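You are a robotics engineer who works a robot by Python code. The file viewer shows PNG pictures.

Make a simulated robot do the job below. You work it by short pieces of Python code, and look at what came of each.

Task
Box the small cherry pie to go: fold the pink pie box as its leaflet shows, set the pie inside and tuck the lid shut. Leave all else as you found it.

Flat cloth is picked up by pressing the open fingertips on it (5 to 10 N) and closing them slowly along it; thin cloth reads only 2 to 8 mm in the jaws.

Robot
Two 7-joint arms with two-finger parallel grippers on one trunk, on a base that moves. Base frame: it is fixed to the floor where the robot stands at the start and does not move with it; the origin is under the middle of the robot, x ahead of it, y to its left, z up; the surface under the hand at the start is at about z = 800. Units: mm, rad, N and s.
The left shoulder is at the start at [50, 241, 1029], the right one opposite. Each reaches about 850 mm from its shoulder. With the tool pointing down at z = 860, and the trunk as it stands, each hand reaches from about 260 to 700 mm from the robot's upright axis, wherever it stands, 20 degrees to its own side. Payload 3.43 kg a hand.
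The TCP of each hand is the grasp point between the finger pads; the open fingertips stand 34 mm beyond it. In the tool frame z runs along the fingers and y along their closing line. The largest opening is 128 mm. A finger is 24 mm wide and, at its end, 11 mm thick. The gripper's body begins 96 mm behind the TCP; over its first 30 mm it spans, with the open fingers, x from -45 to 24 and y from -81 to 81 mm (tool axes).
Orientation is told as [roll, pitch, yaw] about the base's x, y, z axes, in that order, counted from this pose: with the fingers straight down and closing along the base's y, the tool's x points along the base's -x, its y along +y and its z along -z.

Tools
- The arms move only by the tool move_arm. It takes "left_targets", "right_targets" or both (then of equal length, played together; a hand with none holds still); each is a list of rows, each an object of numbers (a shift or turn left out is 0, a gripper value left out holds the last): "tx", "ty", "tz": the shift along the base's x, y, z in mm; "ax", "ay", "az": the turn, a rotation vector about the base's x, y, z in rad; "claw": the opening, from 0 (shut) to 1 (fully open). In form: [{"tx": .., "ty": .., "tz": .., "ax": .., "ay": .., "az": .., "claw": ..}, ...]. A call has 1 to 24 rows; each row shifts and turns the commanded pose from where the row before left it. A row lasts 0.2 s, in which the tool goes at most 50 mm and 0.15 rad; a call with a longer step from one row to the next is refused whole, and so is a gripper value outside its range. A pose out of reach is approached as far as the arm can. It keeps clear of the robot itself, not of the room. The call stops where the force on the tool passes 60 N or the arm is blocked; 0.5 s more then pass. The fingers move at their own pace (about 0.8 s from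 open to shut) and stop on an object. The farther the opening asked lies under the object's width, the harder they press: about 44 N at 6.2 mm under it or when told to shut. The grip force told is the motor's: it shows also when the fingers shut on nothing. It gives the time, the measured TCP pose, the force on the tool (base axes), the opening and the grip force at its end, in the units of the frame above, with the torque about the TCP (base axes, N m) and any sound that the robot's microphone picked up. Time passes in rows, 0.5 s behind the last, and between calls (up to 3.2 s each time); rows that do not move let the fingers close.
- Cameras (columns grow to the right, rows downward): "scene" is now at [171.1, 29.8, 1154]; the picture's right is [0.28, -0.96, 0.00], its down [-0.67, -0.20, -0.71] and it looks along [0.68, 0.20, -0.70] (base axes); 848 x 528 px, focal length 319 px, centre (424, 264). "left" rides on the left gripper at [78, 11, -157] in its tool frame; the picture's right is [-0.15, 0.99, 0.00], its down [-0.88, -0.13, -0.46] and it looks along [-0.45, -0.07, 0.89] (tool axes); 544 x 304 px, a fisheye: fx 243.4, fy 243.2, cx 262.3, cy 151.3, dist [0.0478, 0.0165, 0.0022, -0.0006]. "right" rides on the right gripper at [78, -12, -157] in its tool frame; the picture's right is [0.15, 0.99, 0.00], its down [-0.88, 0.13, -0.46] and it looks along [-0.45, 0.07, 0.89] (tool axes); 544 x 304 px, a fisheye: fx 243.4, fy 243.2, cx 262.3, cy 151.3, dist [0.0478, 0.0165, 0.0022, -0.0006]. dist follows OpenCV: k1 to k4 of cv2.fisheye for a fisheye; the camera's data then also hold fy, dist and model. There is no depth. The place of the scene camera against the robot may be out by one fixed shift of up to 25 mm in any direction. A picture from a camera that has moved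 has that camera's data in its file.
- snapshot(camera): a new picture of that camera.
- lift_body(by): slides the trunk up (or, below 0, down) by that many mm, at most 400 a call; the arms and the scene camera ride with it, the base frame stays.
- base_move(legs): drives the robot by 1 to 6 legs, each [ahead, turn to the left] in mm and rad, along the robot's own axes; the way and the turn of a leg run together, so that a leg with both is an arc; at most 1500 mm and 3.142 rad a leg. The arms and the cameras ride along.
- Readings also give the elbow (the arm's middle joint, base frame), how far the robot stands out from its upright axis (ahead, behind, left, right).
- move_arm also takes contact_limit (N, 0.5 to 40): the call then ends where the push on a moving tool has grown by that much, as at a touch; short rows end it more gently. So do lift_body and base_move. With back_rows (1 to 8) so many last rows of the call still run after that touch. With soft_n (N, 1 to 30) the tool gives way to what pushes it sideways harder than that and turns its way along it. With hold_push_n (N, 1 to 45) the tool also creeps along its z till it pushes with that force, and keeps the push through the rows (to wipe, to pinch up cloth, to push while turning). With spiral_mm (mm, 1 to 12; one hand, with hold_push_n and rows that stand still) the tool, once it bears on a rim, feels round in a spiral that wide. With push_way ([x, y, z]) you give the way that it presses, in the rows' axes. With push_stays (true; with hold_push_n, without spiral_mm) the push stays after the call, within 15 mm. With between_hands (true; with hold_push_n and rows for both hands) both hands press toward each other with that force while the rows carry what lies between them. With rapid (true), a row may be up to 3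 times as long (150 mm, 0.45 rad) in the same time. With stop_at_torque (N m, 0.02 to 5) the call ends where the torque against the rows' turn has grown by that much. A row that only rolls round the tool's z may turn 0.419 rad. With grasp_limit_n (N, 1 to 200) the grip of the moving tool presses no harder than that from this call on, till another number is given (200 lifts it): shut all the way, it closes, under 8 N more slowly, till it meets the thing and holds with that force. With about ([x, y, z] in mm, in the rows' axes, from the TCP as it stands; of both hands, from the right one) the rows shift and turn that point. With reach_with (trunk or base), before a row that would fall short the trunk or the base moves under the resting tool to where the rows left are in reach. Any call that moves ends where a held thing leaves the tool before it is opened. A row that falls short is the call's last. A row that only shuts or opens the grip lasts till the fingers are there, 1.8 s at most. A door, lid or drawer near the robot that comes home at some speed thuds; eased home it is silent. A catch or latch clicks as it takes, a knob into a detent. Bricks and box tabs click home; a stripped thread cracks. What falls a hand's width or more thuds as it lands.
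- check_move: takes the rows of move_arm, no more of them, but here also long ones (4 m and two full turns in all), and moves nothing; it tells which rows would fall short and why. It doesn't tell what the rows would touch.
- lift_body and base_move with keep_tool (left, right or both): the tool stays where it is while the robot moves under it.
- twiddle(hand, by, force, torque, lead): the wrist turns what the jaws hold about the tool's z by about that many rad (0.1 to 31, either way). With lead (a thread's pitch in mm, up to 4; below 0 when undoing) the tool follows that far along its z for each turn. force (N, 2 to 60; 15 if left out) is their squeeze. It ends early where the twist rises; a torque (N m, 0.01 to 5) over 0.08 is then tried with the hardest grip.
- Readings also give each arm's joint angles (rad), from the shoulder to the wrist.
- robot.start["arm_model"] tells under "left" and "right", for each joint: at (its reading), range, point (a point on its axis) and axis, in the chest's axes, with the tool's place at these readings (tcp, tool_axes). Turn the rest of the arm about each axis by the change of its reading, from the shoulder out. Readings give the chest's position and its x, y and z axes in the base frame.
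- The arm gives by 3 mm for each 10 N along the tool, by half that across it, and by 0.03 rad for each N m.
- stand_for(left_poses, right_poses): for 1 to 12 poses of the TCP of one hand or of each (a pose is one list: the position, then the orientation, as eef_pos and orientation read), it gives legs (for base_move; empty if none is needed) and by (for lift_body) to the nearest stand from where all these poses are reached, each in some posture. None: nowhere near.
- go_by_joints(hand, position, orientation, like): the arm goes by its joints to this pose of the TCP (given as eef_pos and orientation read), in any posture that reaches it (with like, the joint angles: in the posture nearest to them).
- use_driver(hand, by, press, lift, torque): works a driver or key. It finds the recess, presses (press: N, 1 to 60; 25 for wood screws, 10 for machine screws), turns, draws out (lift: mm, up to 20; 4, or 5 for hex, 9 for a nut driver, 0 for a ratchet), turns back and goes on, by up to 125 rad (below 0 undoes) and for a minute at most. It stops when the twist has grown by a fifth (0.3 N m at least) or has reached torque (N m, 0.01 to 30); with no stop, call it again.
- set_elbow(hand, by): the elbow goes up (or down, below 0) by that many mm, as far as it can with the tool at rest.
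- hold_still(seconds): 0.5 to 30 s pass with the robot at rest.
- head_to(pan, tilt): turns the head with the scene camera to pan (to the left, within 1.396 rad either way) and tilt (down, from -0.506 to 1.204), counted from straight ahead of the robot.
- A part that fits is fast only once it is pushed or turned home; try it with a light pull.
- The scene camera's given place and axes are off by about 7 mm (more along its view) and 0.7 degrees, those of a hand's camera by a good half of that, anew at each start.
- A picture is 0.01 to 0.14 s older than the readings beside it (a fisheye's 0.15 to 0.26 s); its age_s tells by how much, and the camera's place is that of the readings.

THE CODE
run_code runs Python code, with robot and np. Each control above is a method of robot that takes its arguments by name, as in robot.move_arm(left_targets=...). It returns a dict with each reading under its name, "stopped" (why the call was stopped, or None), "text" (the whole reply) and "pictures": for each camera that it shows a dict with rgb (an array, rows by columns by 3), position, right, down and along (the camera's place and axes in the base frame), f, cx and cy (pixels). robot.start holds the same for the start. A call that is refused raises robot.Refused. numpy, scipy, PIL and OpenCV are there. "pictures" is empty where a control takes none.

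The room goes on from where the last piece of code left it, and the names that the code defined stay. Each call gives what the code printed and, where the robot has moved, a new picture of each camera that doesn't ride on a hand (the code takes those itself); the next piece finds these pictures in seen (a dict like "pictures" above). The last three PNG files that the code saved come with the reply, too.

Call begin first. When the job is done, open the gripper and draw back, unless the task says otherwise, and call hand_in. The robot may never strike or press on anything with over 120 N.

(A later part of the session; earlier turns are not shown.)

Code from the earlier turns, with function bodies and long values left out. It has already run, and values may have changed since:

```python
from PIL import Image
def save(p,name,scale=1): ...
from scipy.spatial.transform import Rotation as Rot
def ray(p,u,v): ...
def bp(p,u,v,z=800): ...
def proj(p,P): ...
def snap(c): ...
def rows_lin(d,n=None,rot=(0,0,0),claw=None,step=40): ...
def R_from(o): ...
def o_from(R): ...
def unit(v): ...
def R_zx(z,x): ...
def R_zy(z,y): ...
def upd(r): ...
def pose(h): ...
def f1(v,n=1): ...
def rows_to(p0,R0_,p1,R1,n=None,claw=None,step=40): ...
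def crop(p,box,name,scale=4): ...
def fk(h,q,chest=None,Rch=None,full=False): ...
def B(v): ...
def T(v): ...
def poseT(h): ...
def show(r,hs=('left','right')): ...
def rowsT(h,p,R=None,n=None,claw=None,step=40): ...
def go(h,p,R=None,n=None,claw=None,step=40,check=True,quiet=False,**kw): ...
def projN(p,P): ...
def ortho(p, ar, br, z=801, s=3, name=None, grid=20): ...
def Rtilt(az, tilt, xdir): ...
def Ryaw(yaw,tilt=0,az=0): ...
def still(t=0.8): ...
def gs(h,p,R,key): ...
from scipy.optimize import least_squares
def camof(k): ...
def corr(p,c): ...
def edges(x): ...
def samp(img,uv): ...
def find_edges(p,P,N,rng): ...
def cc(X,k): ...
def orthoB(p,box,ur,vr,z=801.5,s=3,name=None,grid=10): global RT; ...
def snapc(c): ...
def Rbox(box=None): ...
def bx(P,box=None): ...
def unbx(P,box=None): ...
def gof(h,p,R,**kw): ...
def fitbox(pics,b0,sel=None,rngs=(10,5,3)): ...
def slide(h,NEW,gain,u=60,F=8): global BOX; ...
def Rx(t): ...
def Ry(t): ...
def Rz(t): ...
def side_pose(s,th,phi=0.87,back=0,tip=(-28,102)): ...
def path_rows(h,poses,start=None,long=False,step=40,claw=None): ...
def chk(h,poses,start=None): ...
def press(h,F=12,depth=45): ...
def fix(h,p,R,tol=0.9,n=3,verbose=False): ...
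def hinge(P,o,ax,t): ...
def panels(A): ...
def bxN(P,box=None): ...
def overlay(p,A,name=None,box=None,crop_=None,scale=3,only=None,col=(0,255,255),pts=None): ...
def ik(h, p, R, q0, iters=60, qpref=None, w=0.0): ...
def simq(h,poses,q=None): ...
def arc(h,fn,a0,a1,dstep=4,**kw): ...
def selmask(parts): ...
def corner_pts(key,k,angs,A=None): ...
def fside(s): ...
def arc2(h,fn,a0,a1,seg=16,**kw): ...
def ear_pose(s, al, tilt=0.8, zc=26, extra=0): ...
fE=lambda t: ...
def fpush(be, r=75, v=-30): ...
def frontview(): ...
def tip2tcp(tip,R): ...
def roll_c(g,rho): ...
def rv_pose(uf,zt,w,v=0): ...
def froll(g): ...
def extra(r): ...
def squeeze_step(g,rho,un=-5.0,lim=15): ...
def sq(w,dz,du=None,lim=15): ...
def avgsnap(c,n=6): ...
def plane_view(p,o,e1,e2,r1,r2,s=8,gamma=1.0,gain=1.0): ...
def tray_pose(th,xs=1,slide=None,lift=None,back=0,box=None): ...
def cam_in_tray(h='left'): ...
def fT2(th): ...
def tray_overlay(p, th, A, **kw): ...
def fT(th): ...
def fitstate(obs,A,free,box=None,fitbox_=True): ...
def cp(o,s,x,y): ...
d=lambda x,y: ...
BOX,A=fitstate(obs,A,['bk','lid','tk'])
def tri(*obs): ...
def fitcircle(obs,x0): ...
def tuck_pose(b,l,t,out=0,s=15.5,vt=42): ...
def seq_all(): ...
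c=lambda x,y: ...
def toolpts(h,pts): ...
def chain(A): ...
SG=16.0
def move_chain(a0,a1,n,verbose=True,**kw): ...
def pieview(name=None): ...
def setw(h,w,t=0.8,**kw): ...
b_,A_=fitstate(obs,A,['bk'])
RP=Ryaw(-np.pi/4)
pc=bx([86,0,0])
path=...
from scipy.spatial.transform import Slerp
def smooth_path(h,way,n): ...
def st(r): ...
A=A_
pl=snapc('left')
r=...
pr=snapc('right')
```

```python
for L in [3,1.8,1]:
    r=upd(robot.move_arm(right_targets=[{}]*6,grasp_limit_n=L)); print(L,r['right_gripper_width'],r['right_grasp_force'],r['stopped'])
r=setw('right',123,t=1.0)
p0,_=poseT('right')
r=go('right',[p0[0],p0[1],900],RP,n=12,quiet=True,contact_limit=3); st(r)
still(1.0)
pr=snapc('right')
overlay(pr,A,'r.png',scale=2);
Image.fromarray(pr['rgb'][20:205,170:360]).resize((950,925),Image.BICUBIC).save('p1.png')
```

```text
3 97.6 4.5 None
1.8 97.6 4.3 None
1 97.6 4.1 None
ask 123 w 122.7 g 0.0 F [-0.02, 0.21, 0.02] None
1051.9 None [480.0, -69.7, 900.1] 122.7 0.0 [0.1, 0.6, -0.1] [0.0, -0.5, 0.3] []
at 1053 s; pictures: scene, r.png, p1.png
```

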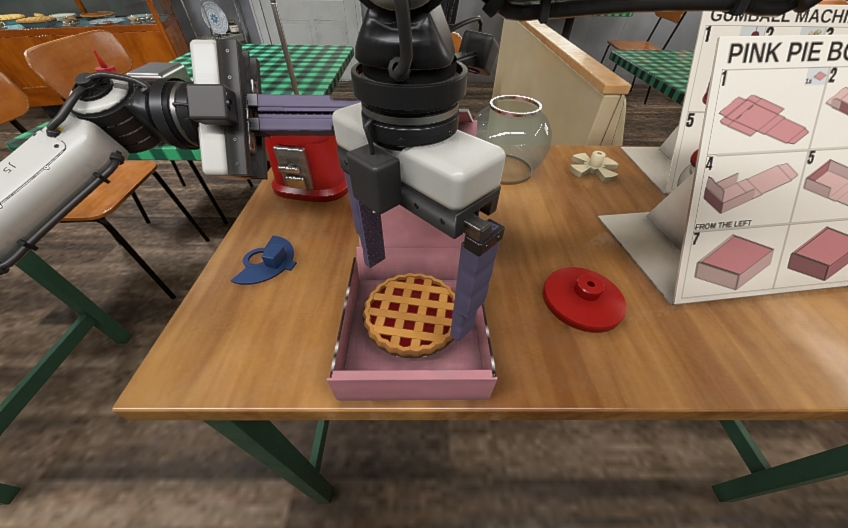

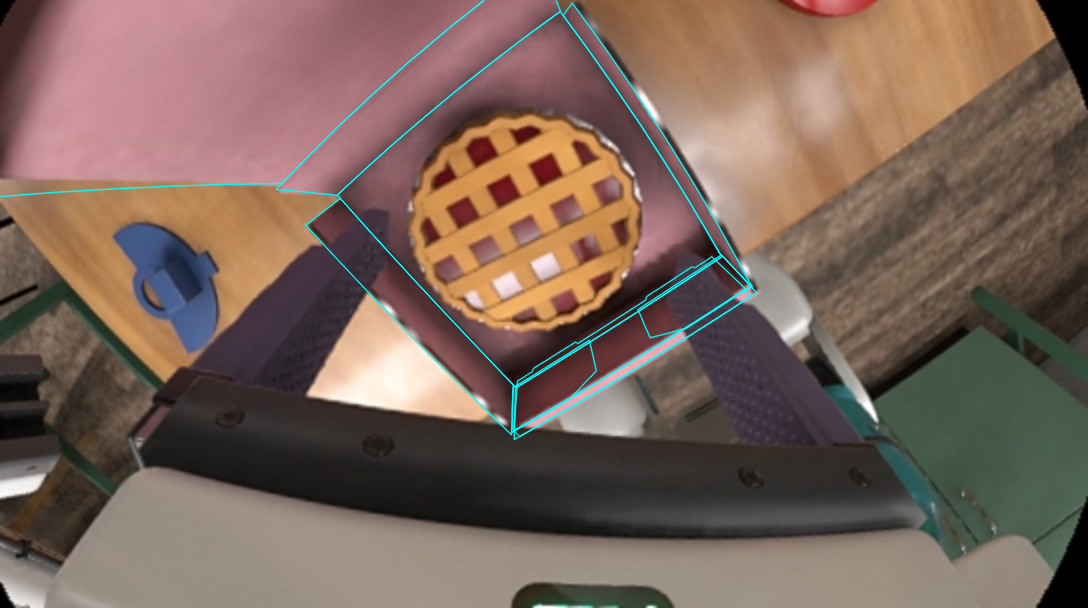

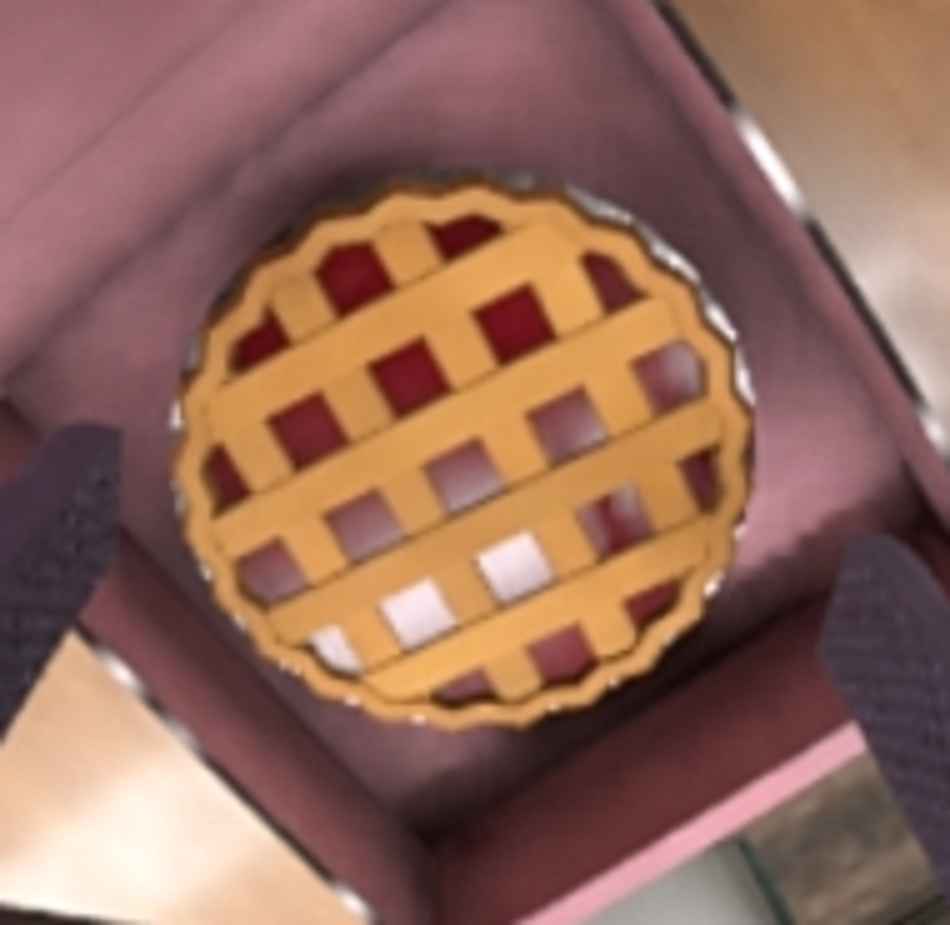

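```python
pp=pr
RH=Ryaw(BOX[2])
ph=bx([-7,-35,103])
ok=chk('right',[([470,-80,915],RP),(ph+[0,0,10],RH),(ph,RH),(bx([-7,-35,80]),RH),(bx([30,-20,125]),RH),(bx([30,-20,80]),RH)])
if ok:
    go('right',[470,-80,915],RP,quiet=True)
    r=upd(robot.move_arm(right_targets=[{'claw':0}]+[{}]*3,grasp_limit_n=20))
    go('right',ph+[0,0,10],RH,n=10,quiet=True)
    gof('right',ph,RH)
    r=still(0.8); show(r)
    pr=snapc('right'); overlay(pr,A,'r.png',scale=2);
    ps=snapc('scene'); overlay(ps,A,'s1.png',scale=4,crop_=(310,220,520,420));
```

```text
every row is in reach
right err [-0.7, -1.0, 0.5]
t=1065.7 stopped=None chest z 1028.1
 left T-pos [616.7, 5.5, 998.1] z[0.01, -1.0, 0.0] y[0.6, 0.01, 0.8] F [-0.3, -0.7, -1.1] Tq [0.02, -0.04, 0.06] w 2.2 g 23.7
    q [1.0, 0.695, -0.752, 1.463, -0.681, 1.094, 1.019] elbow [355.0, 364.0, 906.0]
 right T-pos [387.2, -107.0, 903.4] z[-0.0, 0.0, -1.0] y[0.01, -1.0, -0.0] F [0.6, -0.2, -1.2] Tq [-0.02, 0.01, 0.0] w 0.0 g 14.9
    q [1.95, 0.396, -1.531, 2.108, -1.173, 1.546, 1.705] elbow [415.0, -410.0, 1138.0]
at 1066 s; pictures: scene, r.png, s1.png
```

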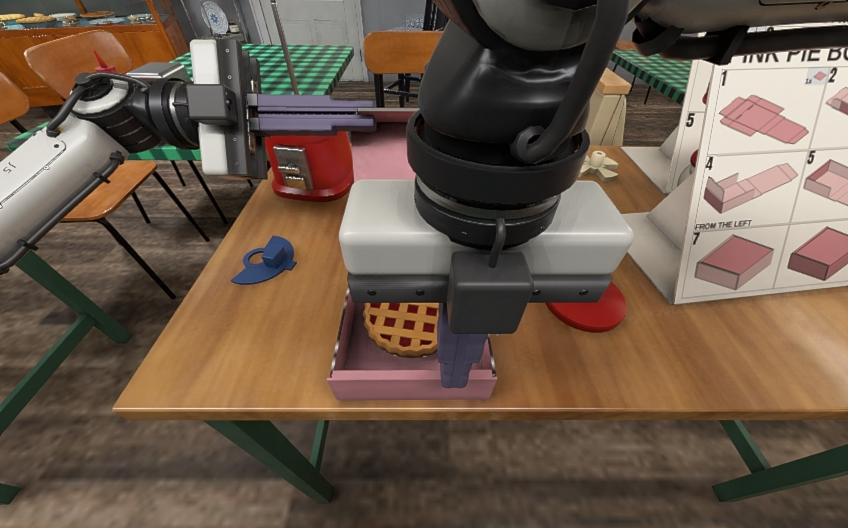

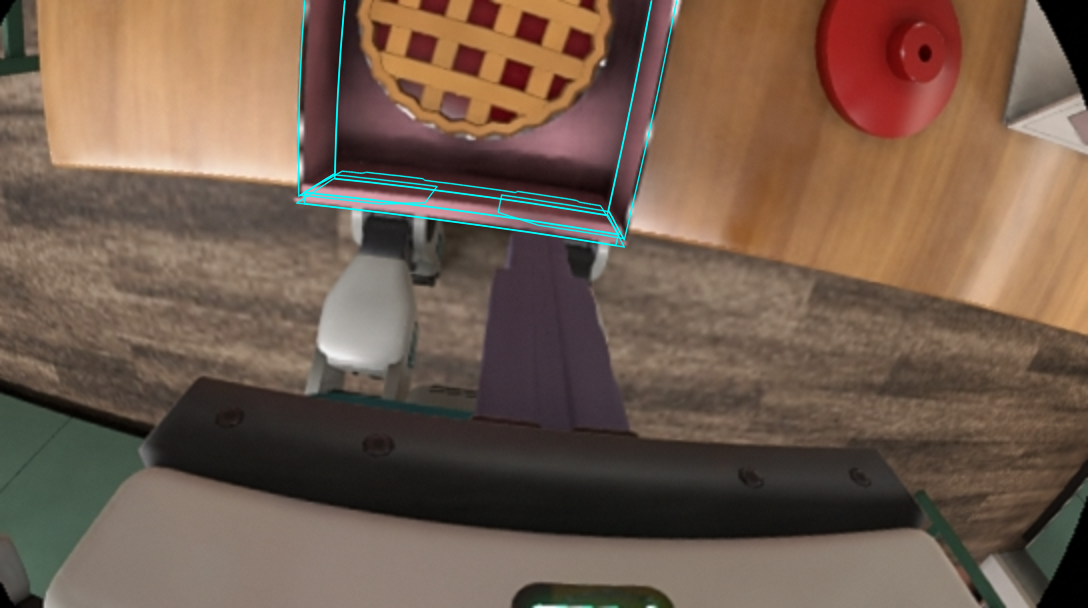

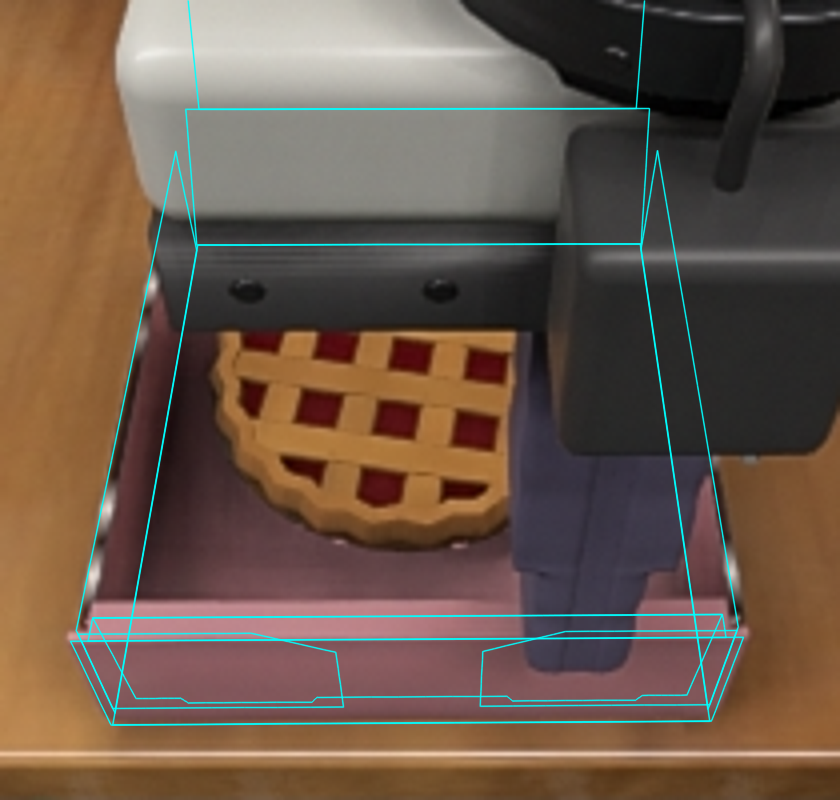

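```python
o=(310,220)
ptsF=[(-3.5,77,50.5),(-3.5,-77,50.5),(-4,77,0.5),(-4,-77,0.5)]
def fitfront(ps,px,o=(310,220),s=4): return fitstate([(ps,q,0,cp(o,s,*u)) for q,u in zip(ptsF,px)],A,[])[0]
b0=fitfront(ps,[(65,641),(748,637),(105,726),(717,723)]); b1=fitfront(ps,[(68,633),(749,630),(110,719),(717,717)])
BOX[:]=BOX+(b1-b0); print(f1(BOX,3))
gof('right',bx([-7,-35,99]),RH)
r=press('right',F=7,depth=22)
print('tip',unbx(poseT('right')[0])-[0,0,34])
still(0.5)
ps=snapc('scene'); overlay(ps,A,'s1.png',scale=4,crop_=(310,220,520,420));
# chain state of the left hand in the refitted frame
def chain_state(LL_=None):
    p,R=poseT('left'); pb=unbx(p); Rb=Rbox().T@R; dr=-Rb[:,0]; psi=np.arctan2(dr[2],dr[0])%(2*np.pi)
    def res(x):
        q,_=tuck_pose(x[0],x[1],np.degrees(psi)-x[0]-x[1],s=SG); q=unbx(q); return (q-pb)[[0,2]]
    so=least_squares(res,[70,max(10,np.degrees(psi)-160)]); return np.array([so.x[0],so.x[1],np.degrees(psi)-so.x.sum()]),so.fun,pb
print(chain_state())
```

```text
box [394.97, -70.984, 0.011] {} res [1.1, 1.1, 1.4, 1.5]
box [396.697, -71.482, 0.009] {} res [1.3, 1.1, 1.0, 1.2]
[396.409, -71.465, 0.009]
right err [0.1, 0.2, -0.2]
t=1070.8 stopped=None chest z 1028.1
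 right T-pos [390.3, -104.6, 885.9] z[0.0, -0.0, -1.0] y[0.01, -1.0, 0.0] F [-1.1, -2.1, 6.8] Tq [-0.04, -0.01, -0.02] w 0.0 g 15.1
    q [1.922, 0.393, -1.566, 2.124, -1.223, 1.522, 1.719] elbow [416.0, -406.0, 1131.0]
tip [ -6.4 -33.1  51.9]
(array([62.4,  8.2, 72.9]), array([-0., -0.]), array([220.8,  74.9, 198.2]))
at 1071 s; pictures: scene, s1.png
```

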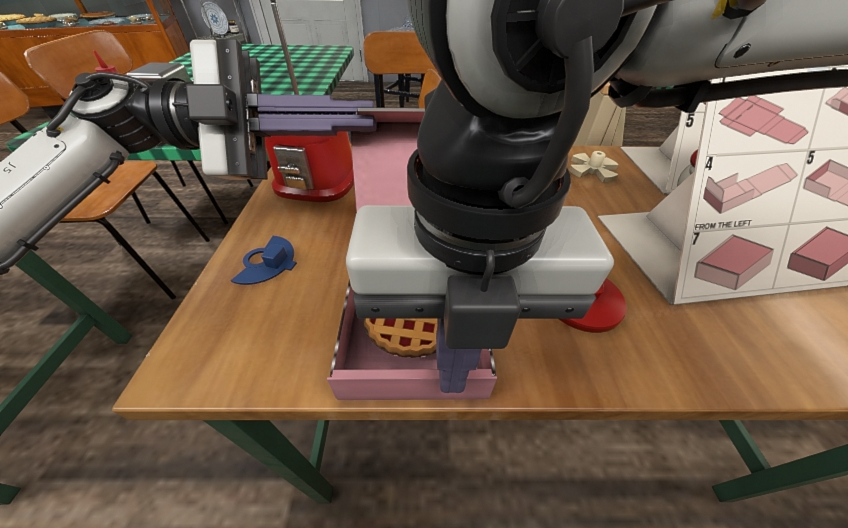

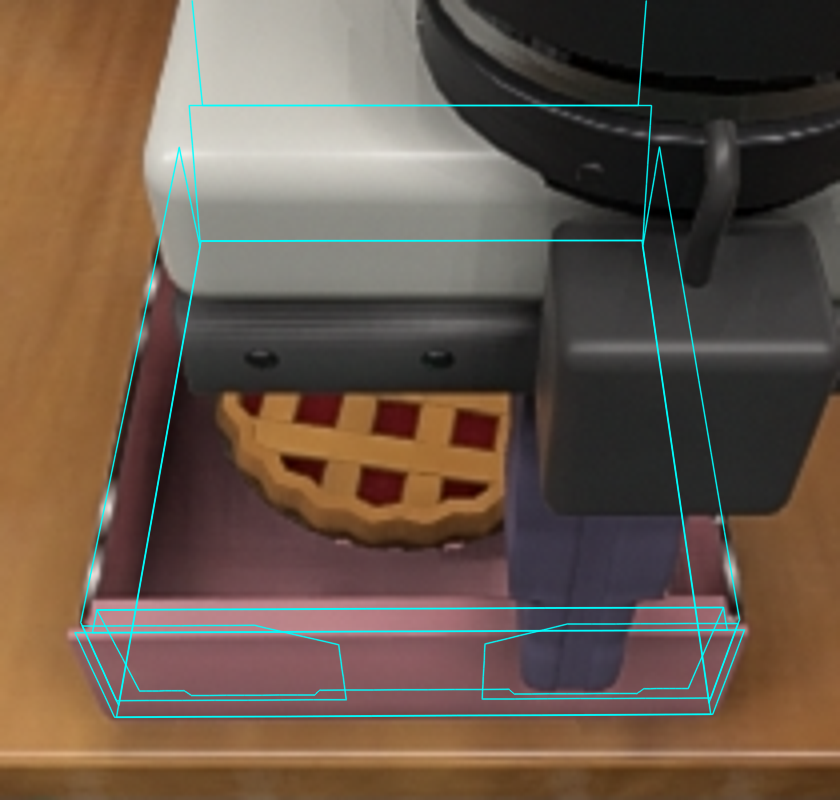

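```python
S0=chain_state()[0]
states=[tuple(S0.round(1)),(74,25,80),(81,45,88),(82,65,94),(82,76,97),(82,83,97),(86,85,95)]
ps_=[]
for a,b in zip(states[:-1],states[1:]):
    for k in (1,2,3): ps_.append(tuck_pose(*(np.array(a)+(np.array(b)-np.array(a))*k/3),s=SG))
chk('left',ps_)
for s in states:
    C,psi=chain(dict(bk=s[0],lid=s[1],tk=s[2])); print(s,'C',f1(C),'tip',f1(C+40.5*np.array([np.cos(psi),np.sin(psi)])),'tcp',f1(tuck_pose(*s,s=SG)[0]))
try: print(simq('left',ps_))
except Exception as e: print(e)
```

```text
every row is in reach
(np.float64(62.4), np.float64(8.2), np.float64(72.9)) C [233.6, 188.7] tip [201.0, 212.8] tcp [616.4, 6.6, 998.2]
(74, 25, 80) C [149.8, 199.2] tip [109.3, 199.9] tcp [529.5, 5.8, 999.5]
(81, 45, 88) C [78.1, 173.3] tip [44.5, 150.6] tcp [460.5, 5.1, 964.3]
(82, 65, 94) C [39.0, 133.1] tip [19.4, 97.7] tcp [426.9, 4.8, 919.1]
(82, 76, 97) C [25.5, 107.1] tip [15.0, 68.0] tcp [417.0, 4.7, 891.7]
(82, 83, 97) C [19.6, 89.5] tip [13.9, 49.4] tcp [413.0, 4.7, 873.6]
(86, 85, 95) C [12.8, 74.2] tip [10.0, 33.8] tcp [407.4, 4.6, 858.3]
0 [0.93, 0.75, -0.7, 1.62, -0.71, 1.04, 0.88] 0.0
1 [0.85, 0.8, -0.63, 1.75, -0.73, 1.0, 0.72] 0.0
2 [0.75, 0.83, -0.57, 1.87, -0.76, 0.96, 0.55] 0.0
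3 [0.65, 0.86, -0.5, 1.97, -0.79, 0.94, 0.37] 0.0
4 [0.53, 0.88, -0.43, 2.06, -0.82, 0.92, 0.17] 0.0
5 [0.41, 0.88, -0.37, 2.13, -0.85, 0.92, -0.05] 0.0
6 [0.32, 0.87, -0.32, 2.17, -0.88, 0.93, -0.22] 0.0
7 [0.23, 0.84, -0.27, 2.19, -0.91, 0.94, -0.4] 0.0
8 [0.14, 0.81, -0.24, 2.2, -0.94, 0.97, -0.59] 0.0
9 [0.1, 0.8, -0.22, 2.2, -0.96, 0.99, -0.69] 0.0
10 [0.07, 0.78, -0.21, 2.2, -0.97, 1.0, -0.79] 0.0
11 [0.04, 0.75, -0.2, 2.2, -0.99, 1.02, -0.89] 0.0
12 [0.02, 0.74, -0.19, 2.19, -1.0, 1.03, -0.94] 0.0
13 [0.0, 0.73, -0.19, 2.19, -1.01, 1.04, -1.0] 0.0
14 [-0.02, 0.72, -0.18, 2.18, -1.02, 1.05, -1.06] 0.0
15 [-0.03, 0.71, -0.18, 2.18, -1.02, 1.06, -1.09] 0.0
16 [-0.05, 0.7, -0.18, 2.17, -1.03, 1.07, -1.13] 0.0
17 [-0.06, 0.69, -0.18, 2.17, -1.03, 1.07, -1.17] 0.0
None
at 1071 s; pictures: scene
```

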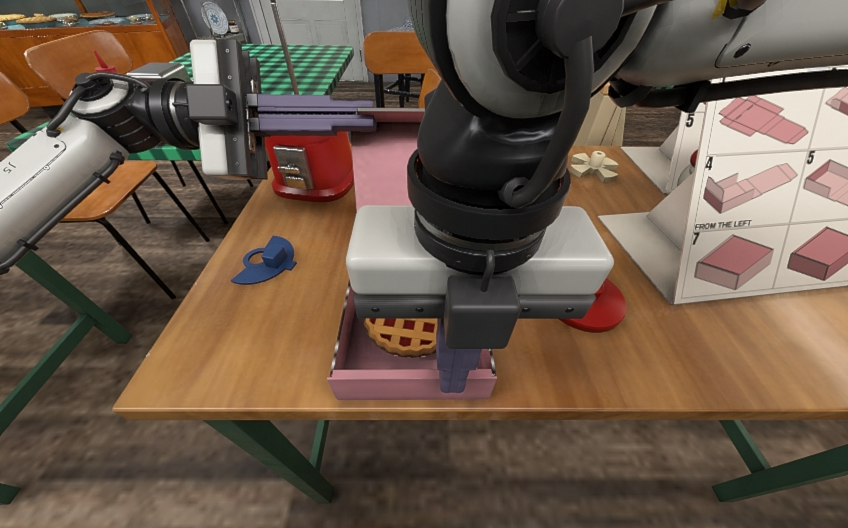

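```python
move_chain(states[0],states[1],14)
move_chain(states[1],states[2],14)
r=still(0.8); print(T(r['left_mean force']),T(r['right_mean force']),f1(T(r['left_elbow'])))
cs=chain_state(); print(cs); A.update(bk=cs[0][0],lid=cs[0][1],tk=cs[0][2])
pl=snapc('left'); overlay(pl,A,'l.png',scale=2);
pr=snapc('right'); overlay(pr,A,'r.png',scale=2);
```

```text
(74, 25, 80) err [-1.6, -0.1, 1.9] [-0.005, -0.006, -0.001] F [-0.7, 1.1, 6.7] Tq [0.03, -0.11, 0.04] oF [-0.2, -1.3, 6.1] w 2.2 []
(81, 45, 88) err [-1.2, 0.6, 0.2] [-0.003, -0.003, -0.004] F [-1.9, 3.5, 3.8] Tq [0.05, -0.05, 0.02] oF [-0.8, -1.6, 6.2] w 2.2 []
[-1.6  3.3  3.4] [-0.  -1.4  7. ] [236.4, 409.6, 847.5]
(array([82.4, 43.6, 88.2]), array([-0.,  0.]), array([ 63.6,  76.5, 164.4]))
at 1079 s; pictures: scene, l.png, r.png
```

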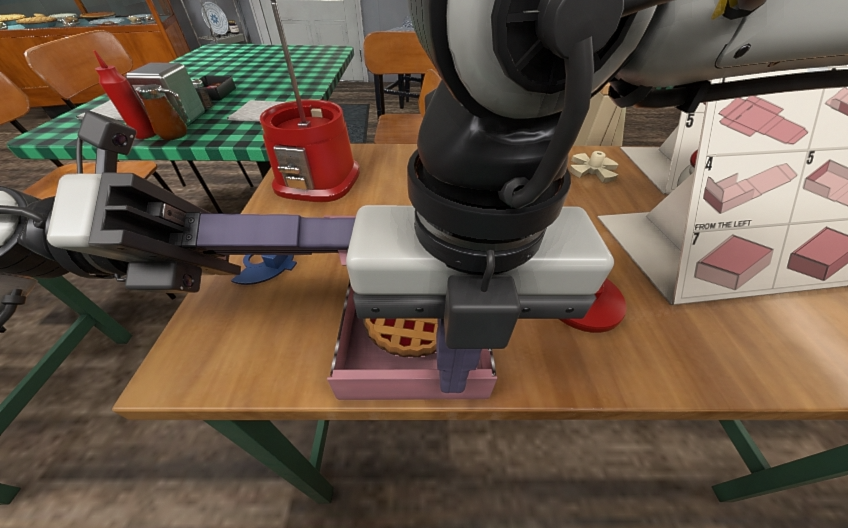

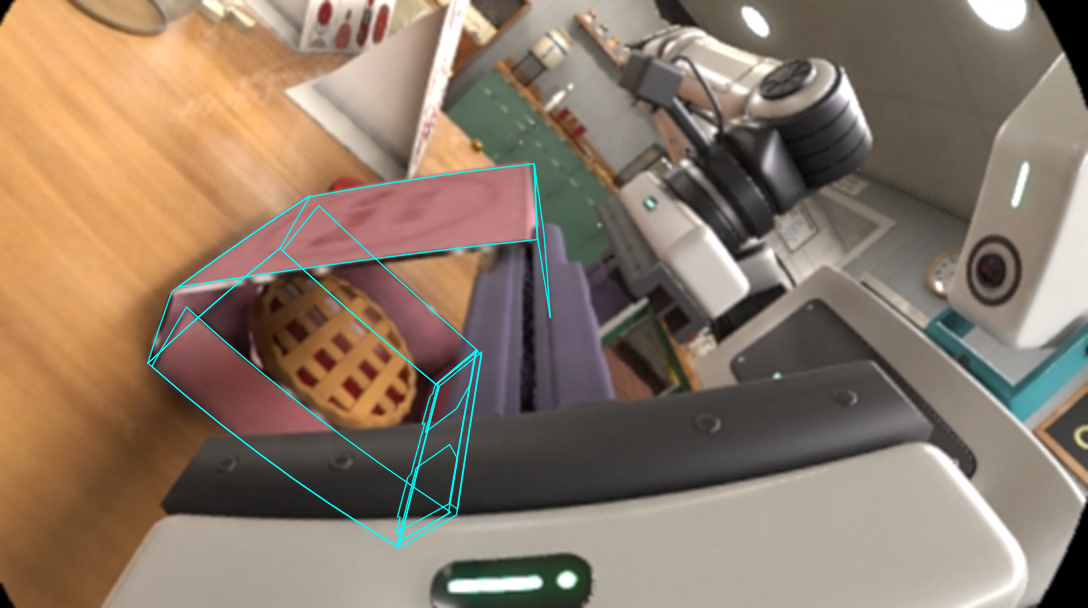

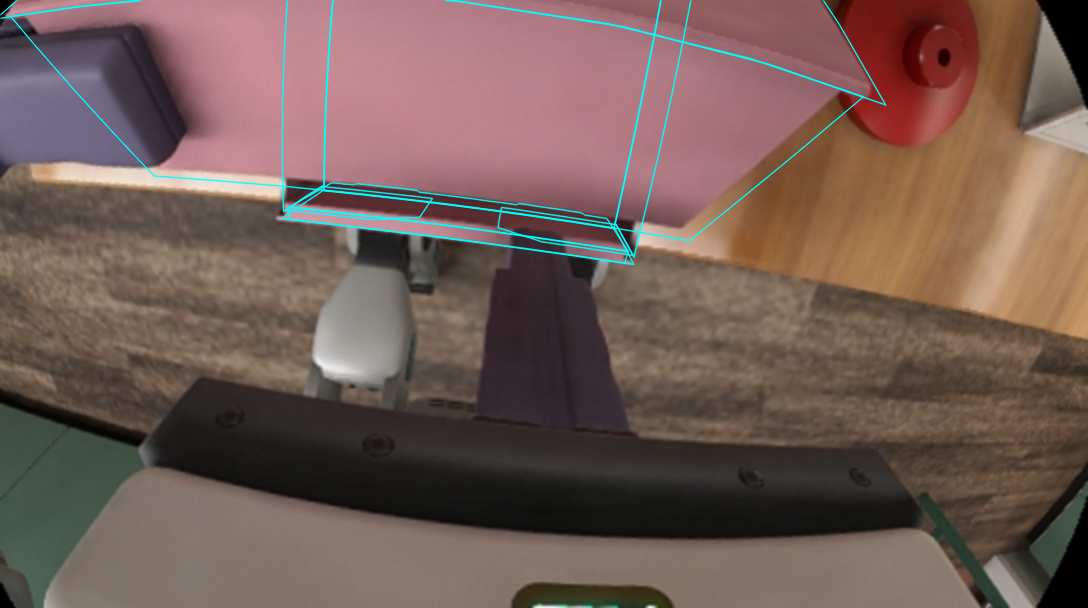

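```python
upd(robot.move_arm(left_targets=rows_lin(B([0,1.0,0]),1)+[{},{}]))
move_chain(states[2],states[3],12)
move_chain(states[3],states[4],8)
r=still(0.8); print(T(r['left_mean force']),T(r['right_mean force']),f1(T(r['left_elbow'])))
cs=chain_state(); print(cs); A.update(bk=cs[0][0],lid=cs[0][1],tk=cs[0][2])
pl=snapc('left'); overlay(pl,A,'l.png',scale=2);
pr=snapc('right'); overlay(pr,A,'r.png',scale=4,crop_=(100,30,380,200),only=['tk','sp','lid','sl','sr']);
ps=snapc('scene'); overlay(ps,A,'s1.png',scale=5,crop_=(310,290,520,420),only=['tk','sp']);
```

```text
(82, 65, 94) err [-1.0, 0.7, -0.5] [0.001, -0.0, -0.001] F [-2.8, -2.8, 1.4] Tq [-0.02, 0.03, 0.02] oF [0.4, 0.6, 6.9] w 2.2 []
(82, 76, 97) err [0.5, 0.7, 0.3] [0.002, -0.001, -0.004] F [-1.1, -0.0, 1.1] Tq [0.01, 0.02, 0.02] oF [-1.0, 1.3, 7.2] w 2.2 []
[-1.3  0.   0.7] [-0.1  0.6  6.6] [167.7, 386.6, 799.7]
(array([81.6, 76.3, 97.1]), array([-0.,  0.]), array([21.9, 76.7, 92. ]))
at 1085 s; pictures: scene, l.png, r.png, s1.png
```

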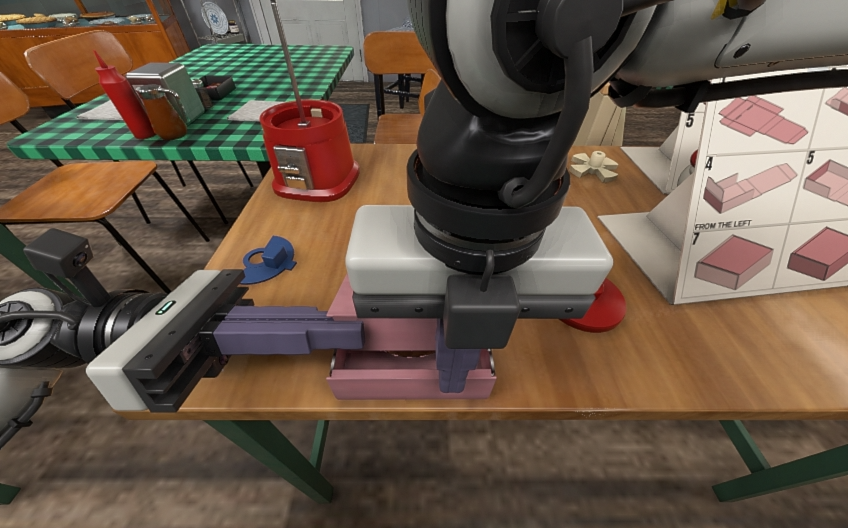

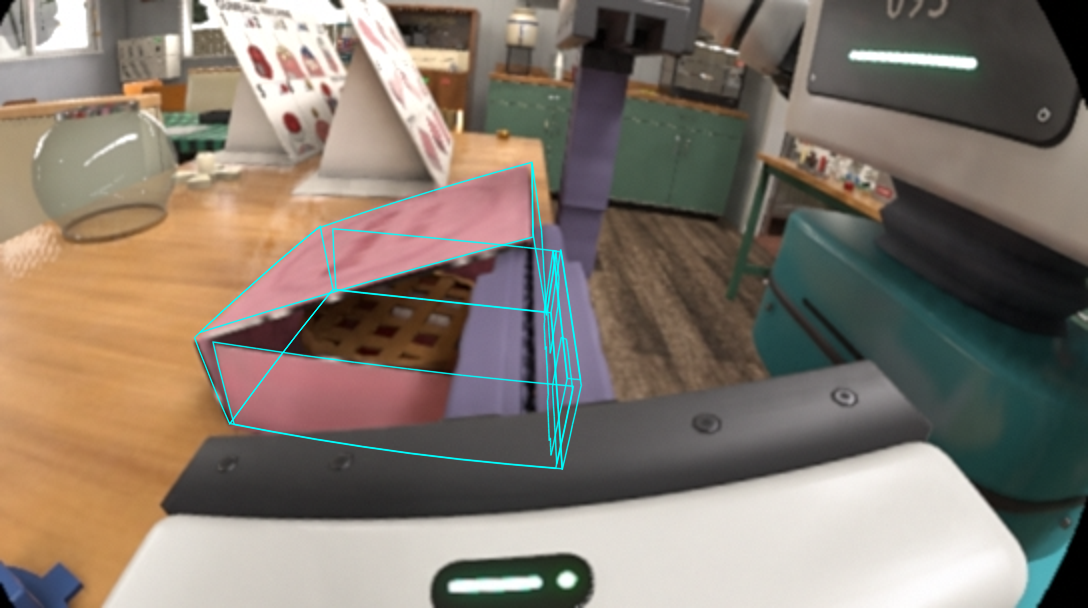

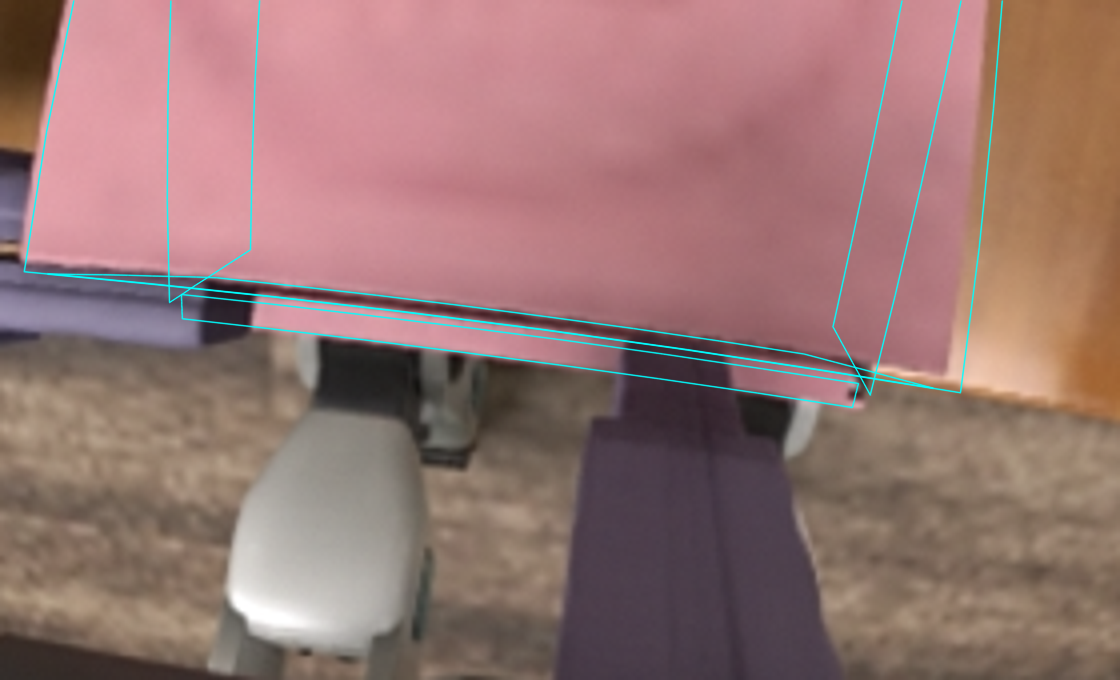

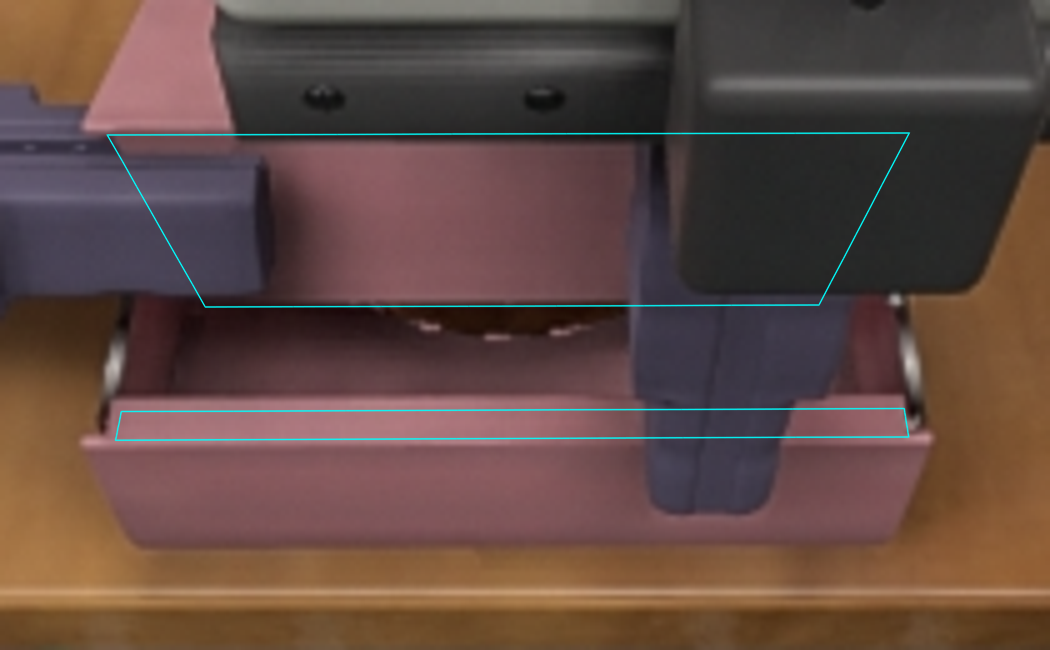

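```python
S5=(82.5,84,96.5); S6=(85.5,82.7,93.5)
for s in (S5,S6):
    C,psi=chain(dict(bk=s[0],lid=s[1],tk=s[2])); print(s,'C',f1(C),'tip',f1(C+40.5*np.array([np.cos(psi),np.sin(psi)])))
move_chain(states[4],S5,10,contact_limit=5)
move_chain(S5,S6,6,contact_limit=5)
def look(n=0.8):
    global pl,pr,ps
    r=still(n); print('LF',f1(T(r['left_mean force']),2),'RF',f1(T(r['right_mean force']),2))
    pl=snapc('left'); overlay(pl,A,'l.png',scale=2,only=['tk','sp','lid','sl','bk']);
    pr=snapc('right'); overlay(pr,A,'r.png',scale=4,crop_=(100,30,380,200),only=['sp','lid']);
    ps=snapc('scene'); overlay(ps,None,'s1.png',scale=5,crop_=(310,290,520,420));
still(0.5); cs=chain_state(); print(cs); A.update(bk=cs[0][0],lid=cs[0][1],tk=cs[0][2])
look()
```

```text
(82.5, 84, 96.5) C [18.2, 85.7] tip [13.2, 45.5]
(85.5, 82.7, 93.5) C [14.6, 81.5] tip [8.8, 41.5]
(82.5, 84, 96.5) err [0.2, 0.6, -1.3] [0.002, 0.004, -0.002] F [-0.3, -2.9, 0.7] Tq [0.01, -0.0, 0.0] oF [-0.3, 1.4, 6.9] w 2.2 []
(85.5, 82.7, 93.5) err [-0.4, 0.8, -2.7] [0.002, 0.007, -0.0] F [-0.9, -1.0, 0.3] Tq [0.0, 0.03, -0.02] oF [-0.8, 0.4, 6.7] w 2.2 []
(array([85.3, 83.9, 92.1]), array([-0.,  0.]), array([11.8, 76.9, 63. ]))
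LF [-0.21, -0.18, 0.08] RF [-0.31, 0.25, 7.05]
at 1091 s; pictures: scene, l.png, r.png, s1.png
```

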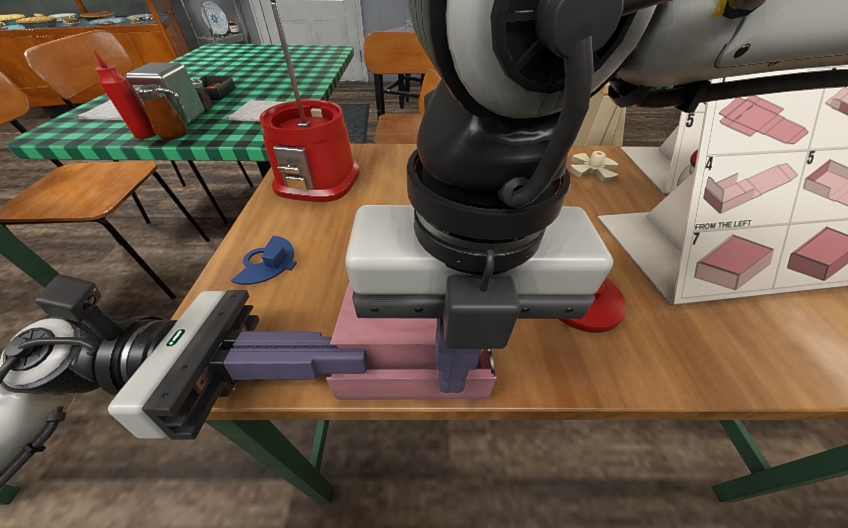

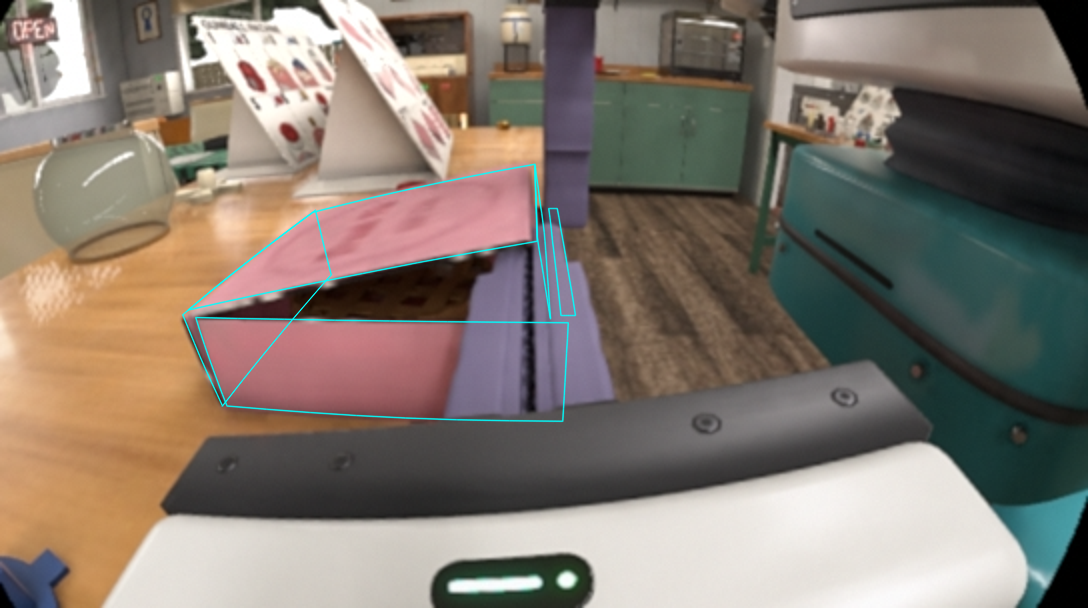

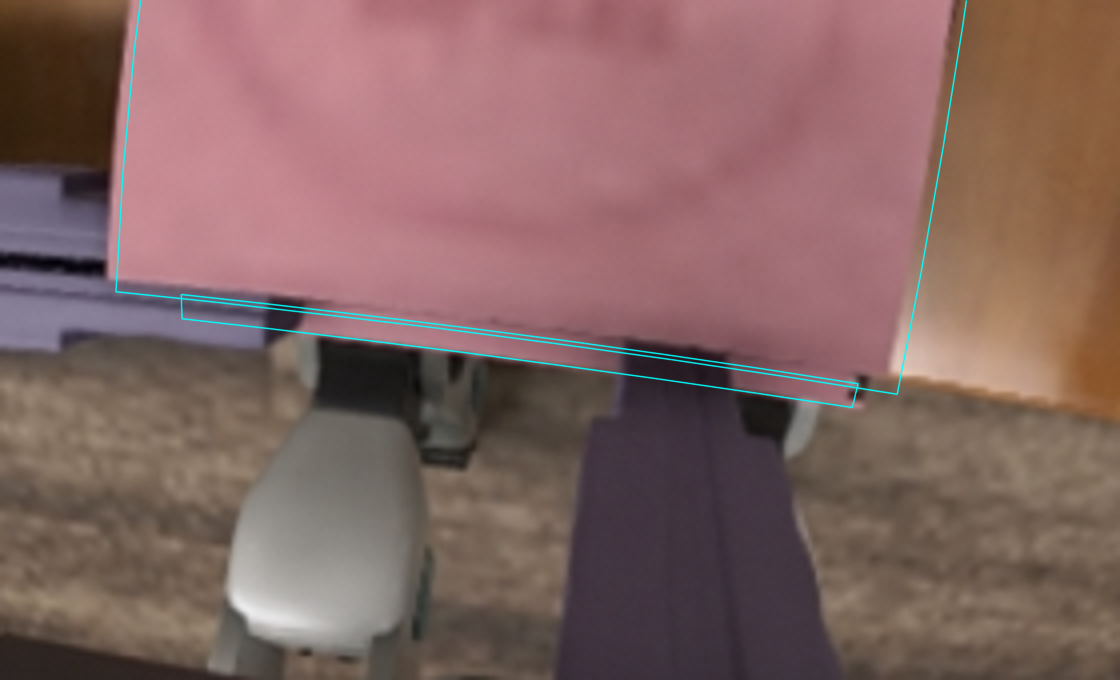

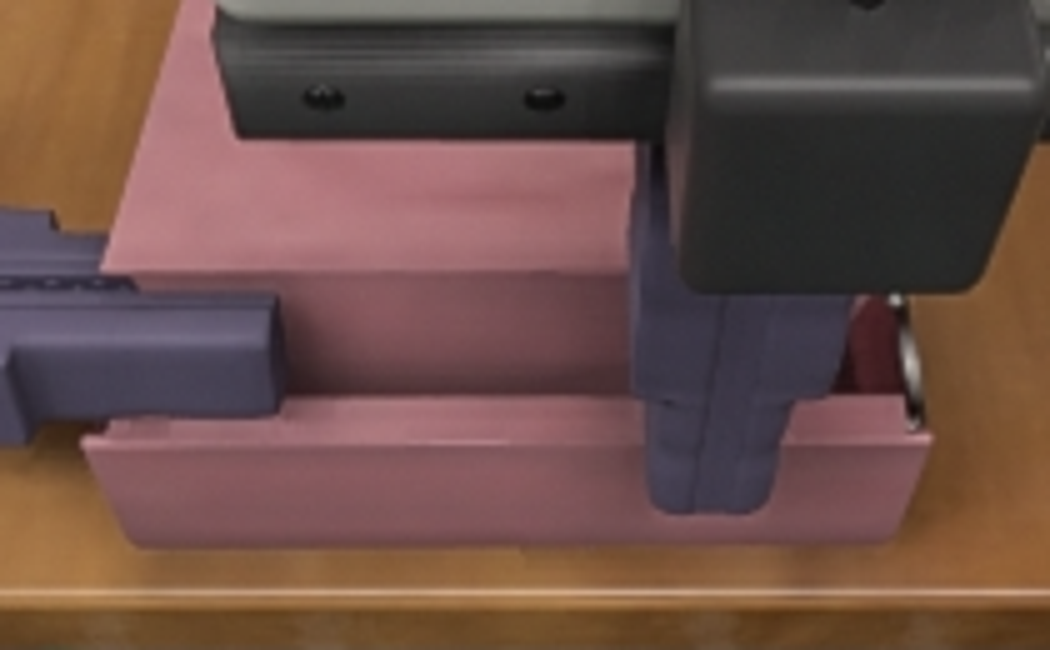

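```python
upd(robot.move_arm(left_targets=rows_lin(B([-0.5,0,1.5]),1)+[{},{}]))
go('right',bx([-8,-33,132]),RH,n=6,quiet=True)
gof('right',bx([32,-5,128]),RH,n=5)
cs=chain_state(); print(cs)
r=upd(robot.move_arm(right_targets=rows_lin([0,0,-20],20),contact_limit=2.0)); print(r['stopped'])
print('tip',unbx(poseT('right')[0])-[0,0,34])
A.update(bk=cs[0][0],lid=cs[0][1],tk=cs[0][2])
look()
```

```text
right err [-1.6, 1.2, 1.3]
(array([85.6, 82.4, 93.4]), array([-0.,  0.]), array([12.2, 76.8, 66.3]))
stopped in row 14 (right hand): the force on the tool changed by as much as was asked; the commanded pose now lies on the row's line, as far along as the tool got
tip [30.8 -4.2 82.8]
LF [-0.17, -0.17, 0.45] RF [0.25, 0.07, 0.16]
at 1101 s; pictures: scene, l.png, r.png, s1.png
```

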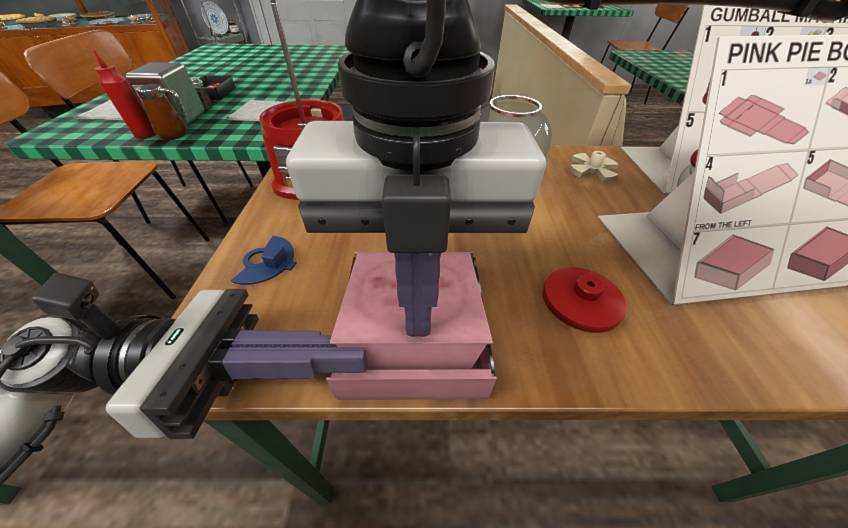

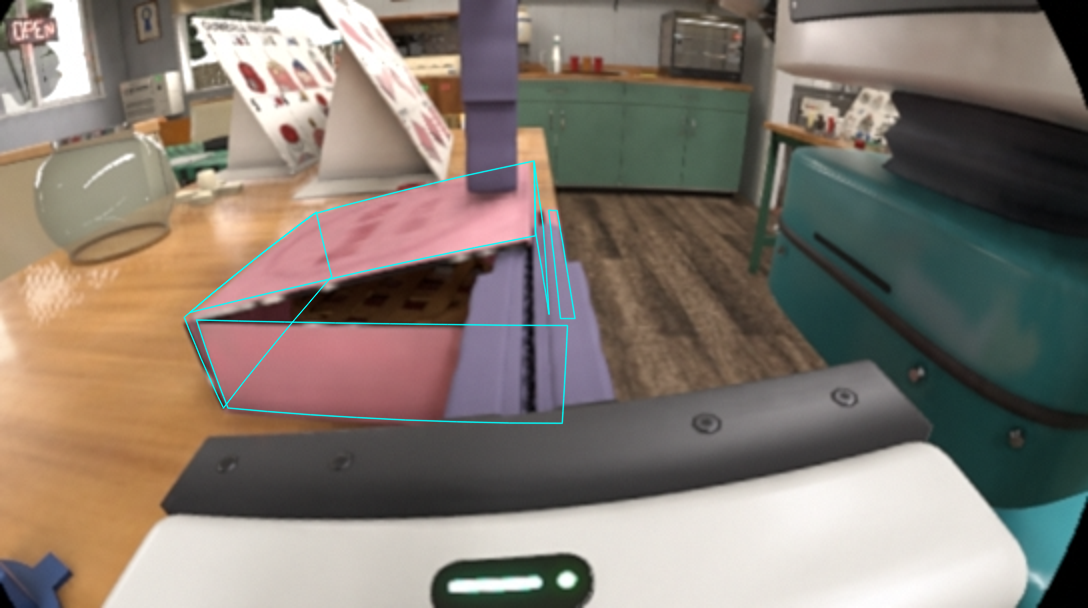

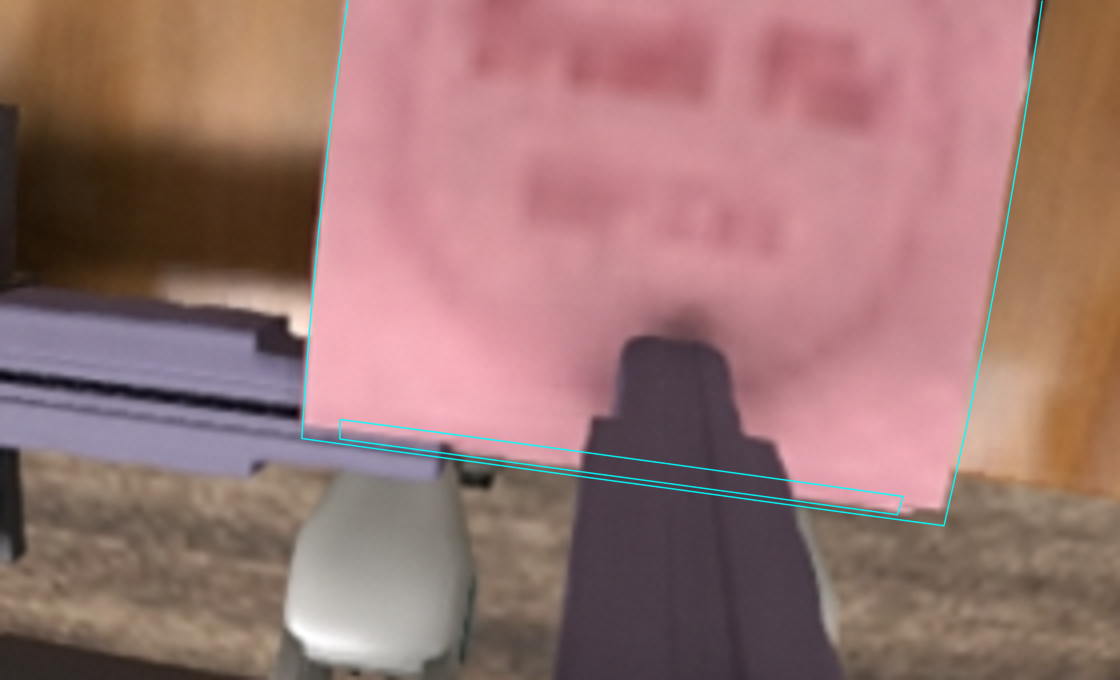

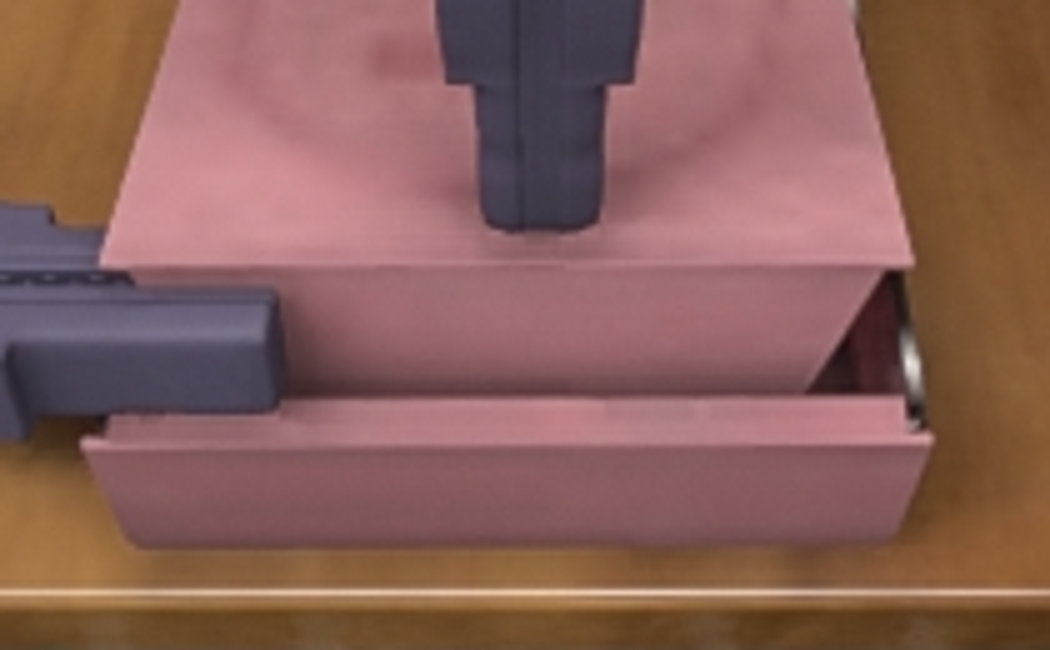

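```python
upd(robot.move_arm(right_targets=rows_lin([0,0,-0.8],1)+[{},{}]))
r=setw('left',13)
print(extra(r))
look()
```

```text
ask 13 w 13.0 g 0.0 F [-0.35, 0.2, 0.17] None
[]
LF [0.17, 0.19, 0.31] RF [-0.09, -0.18, 0.82]
at 1105 s; pictures: scene, l.png, r.png, s1.png
```

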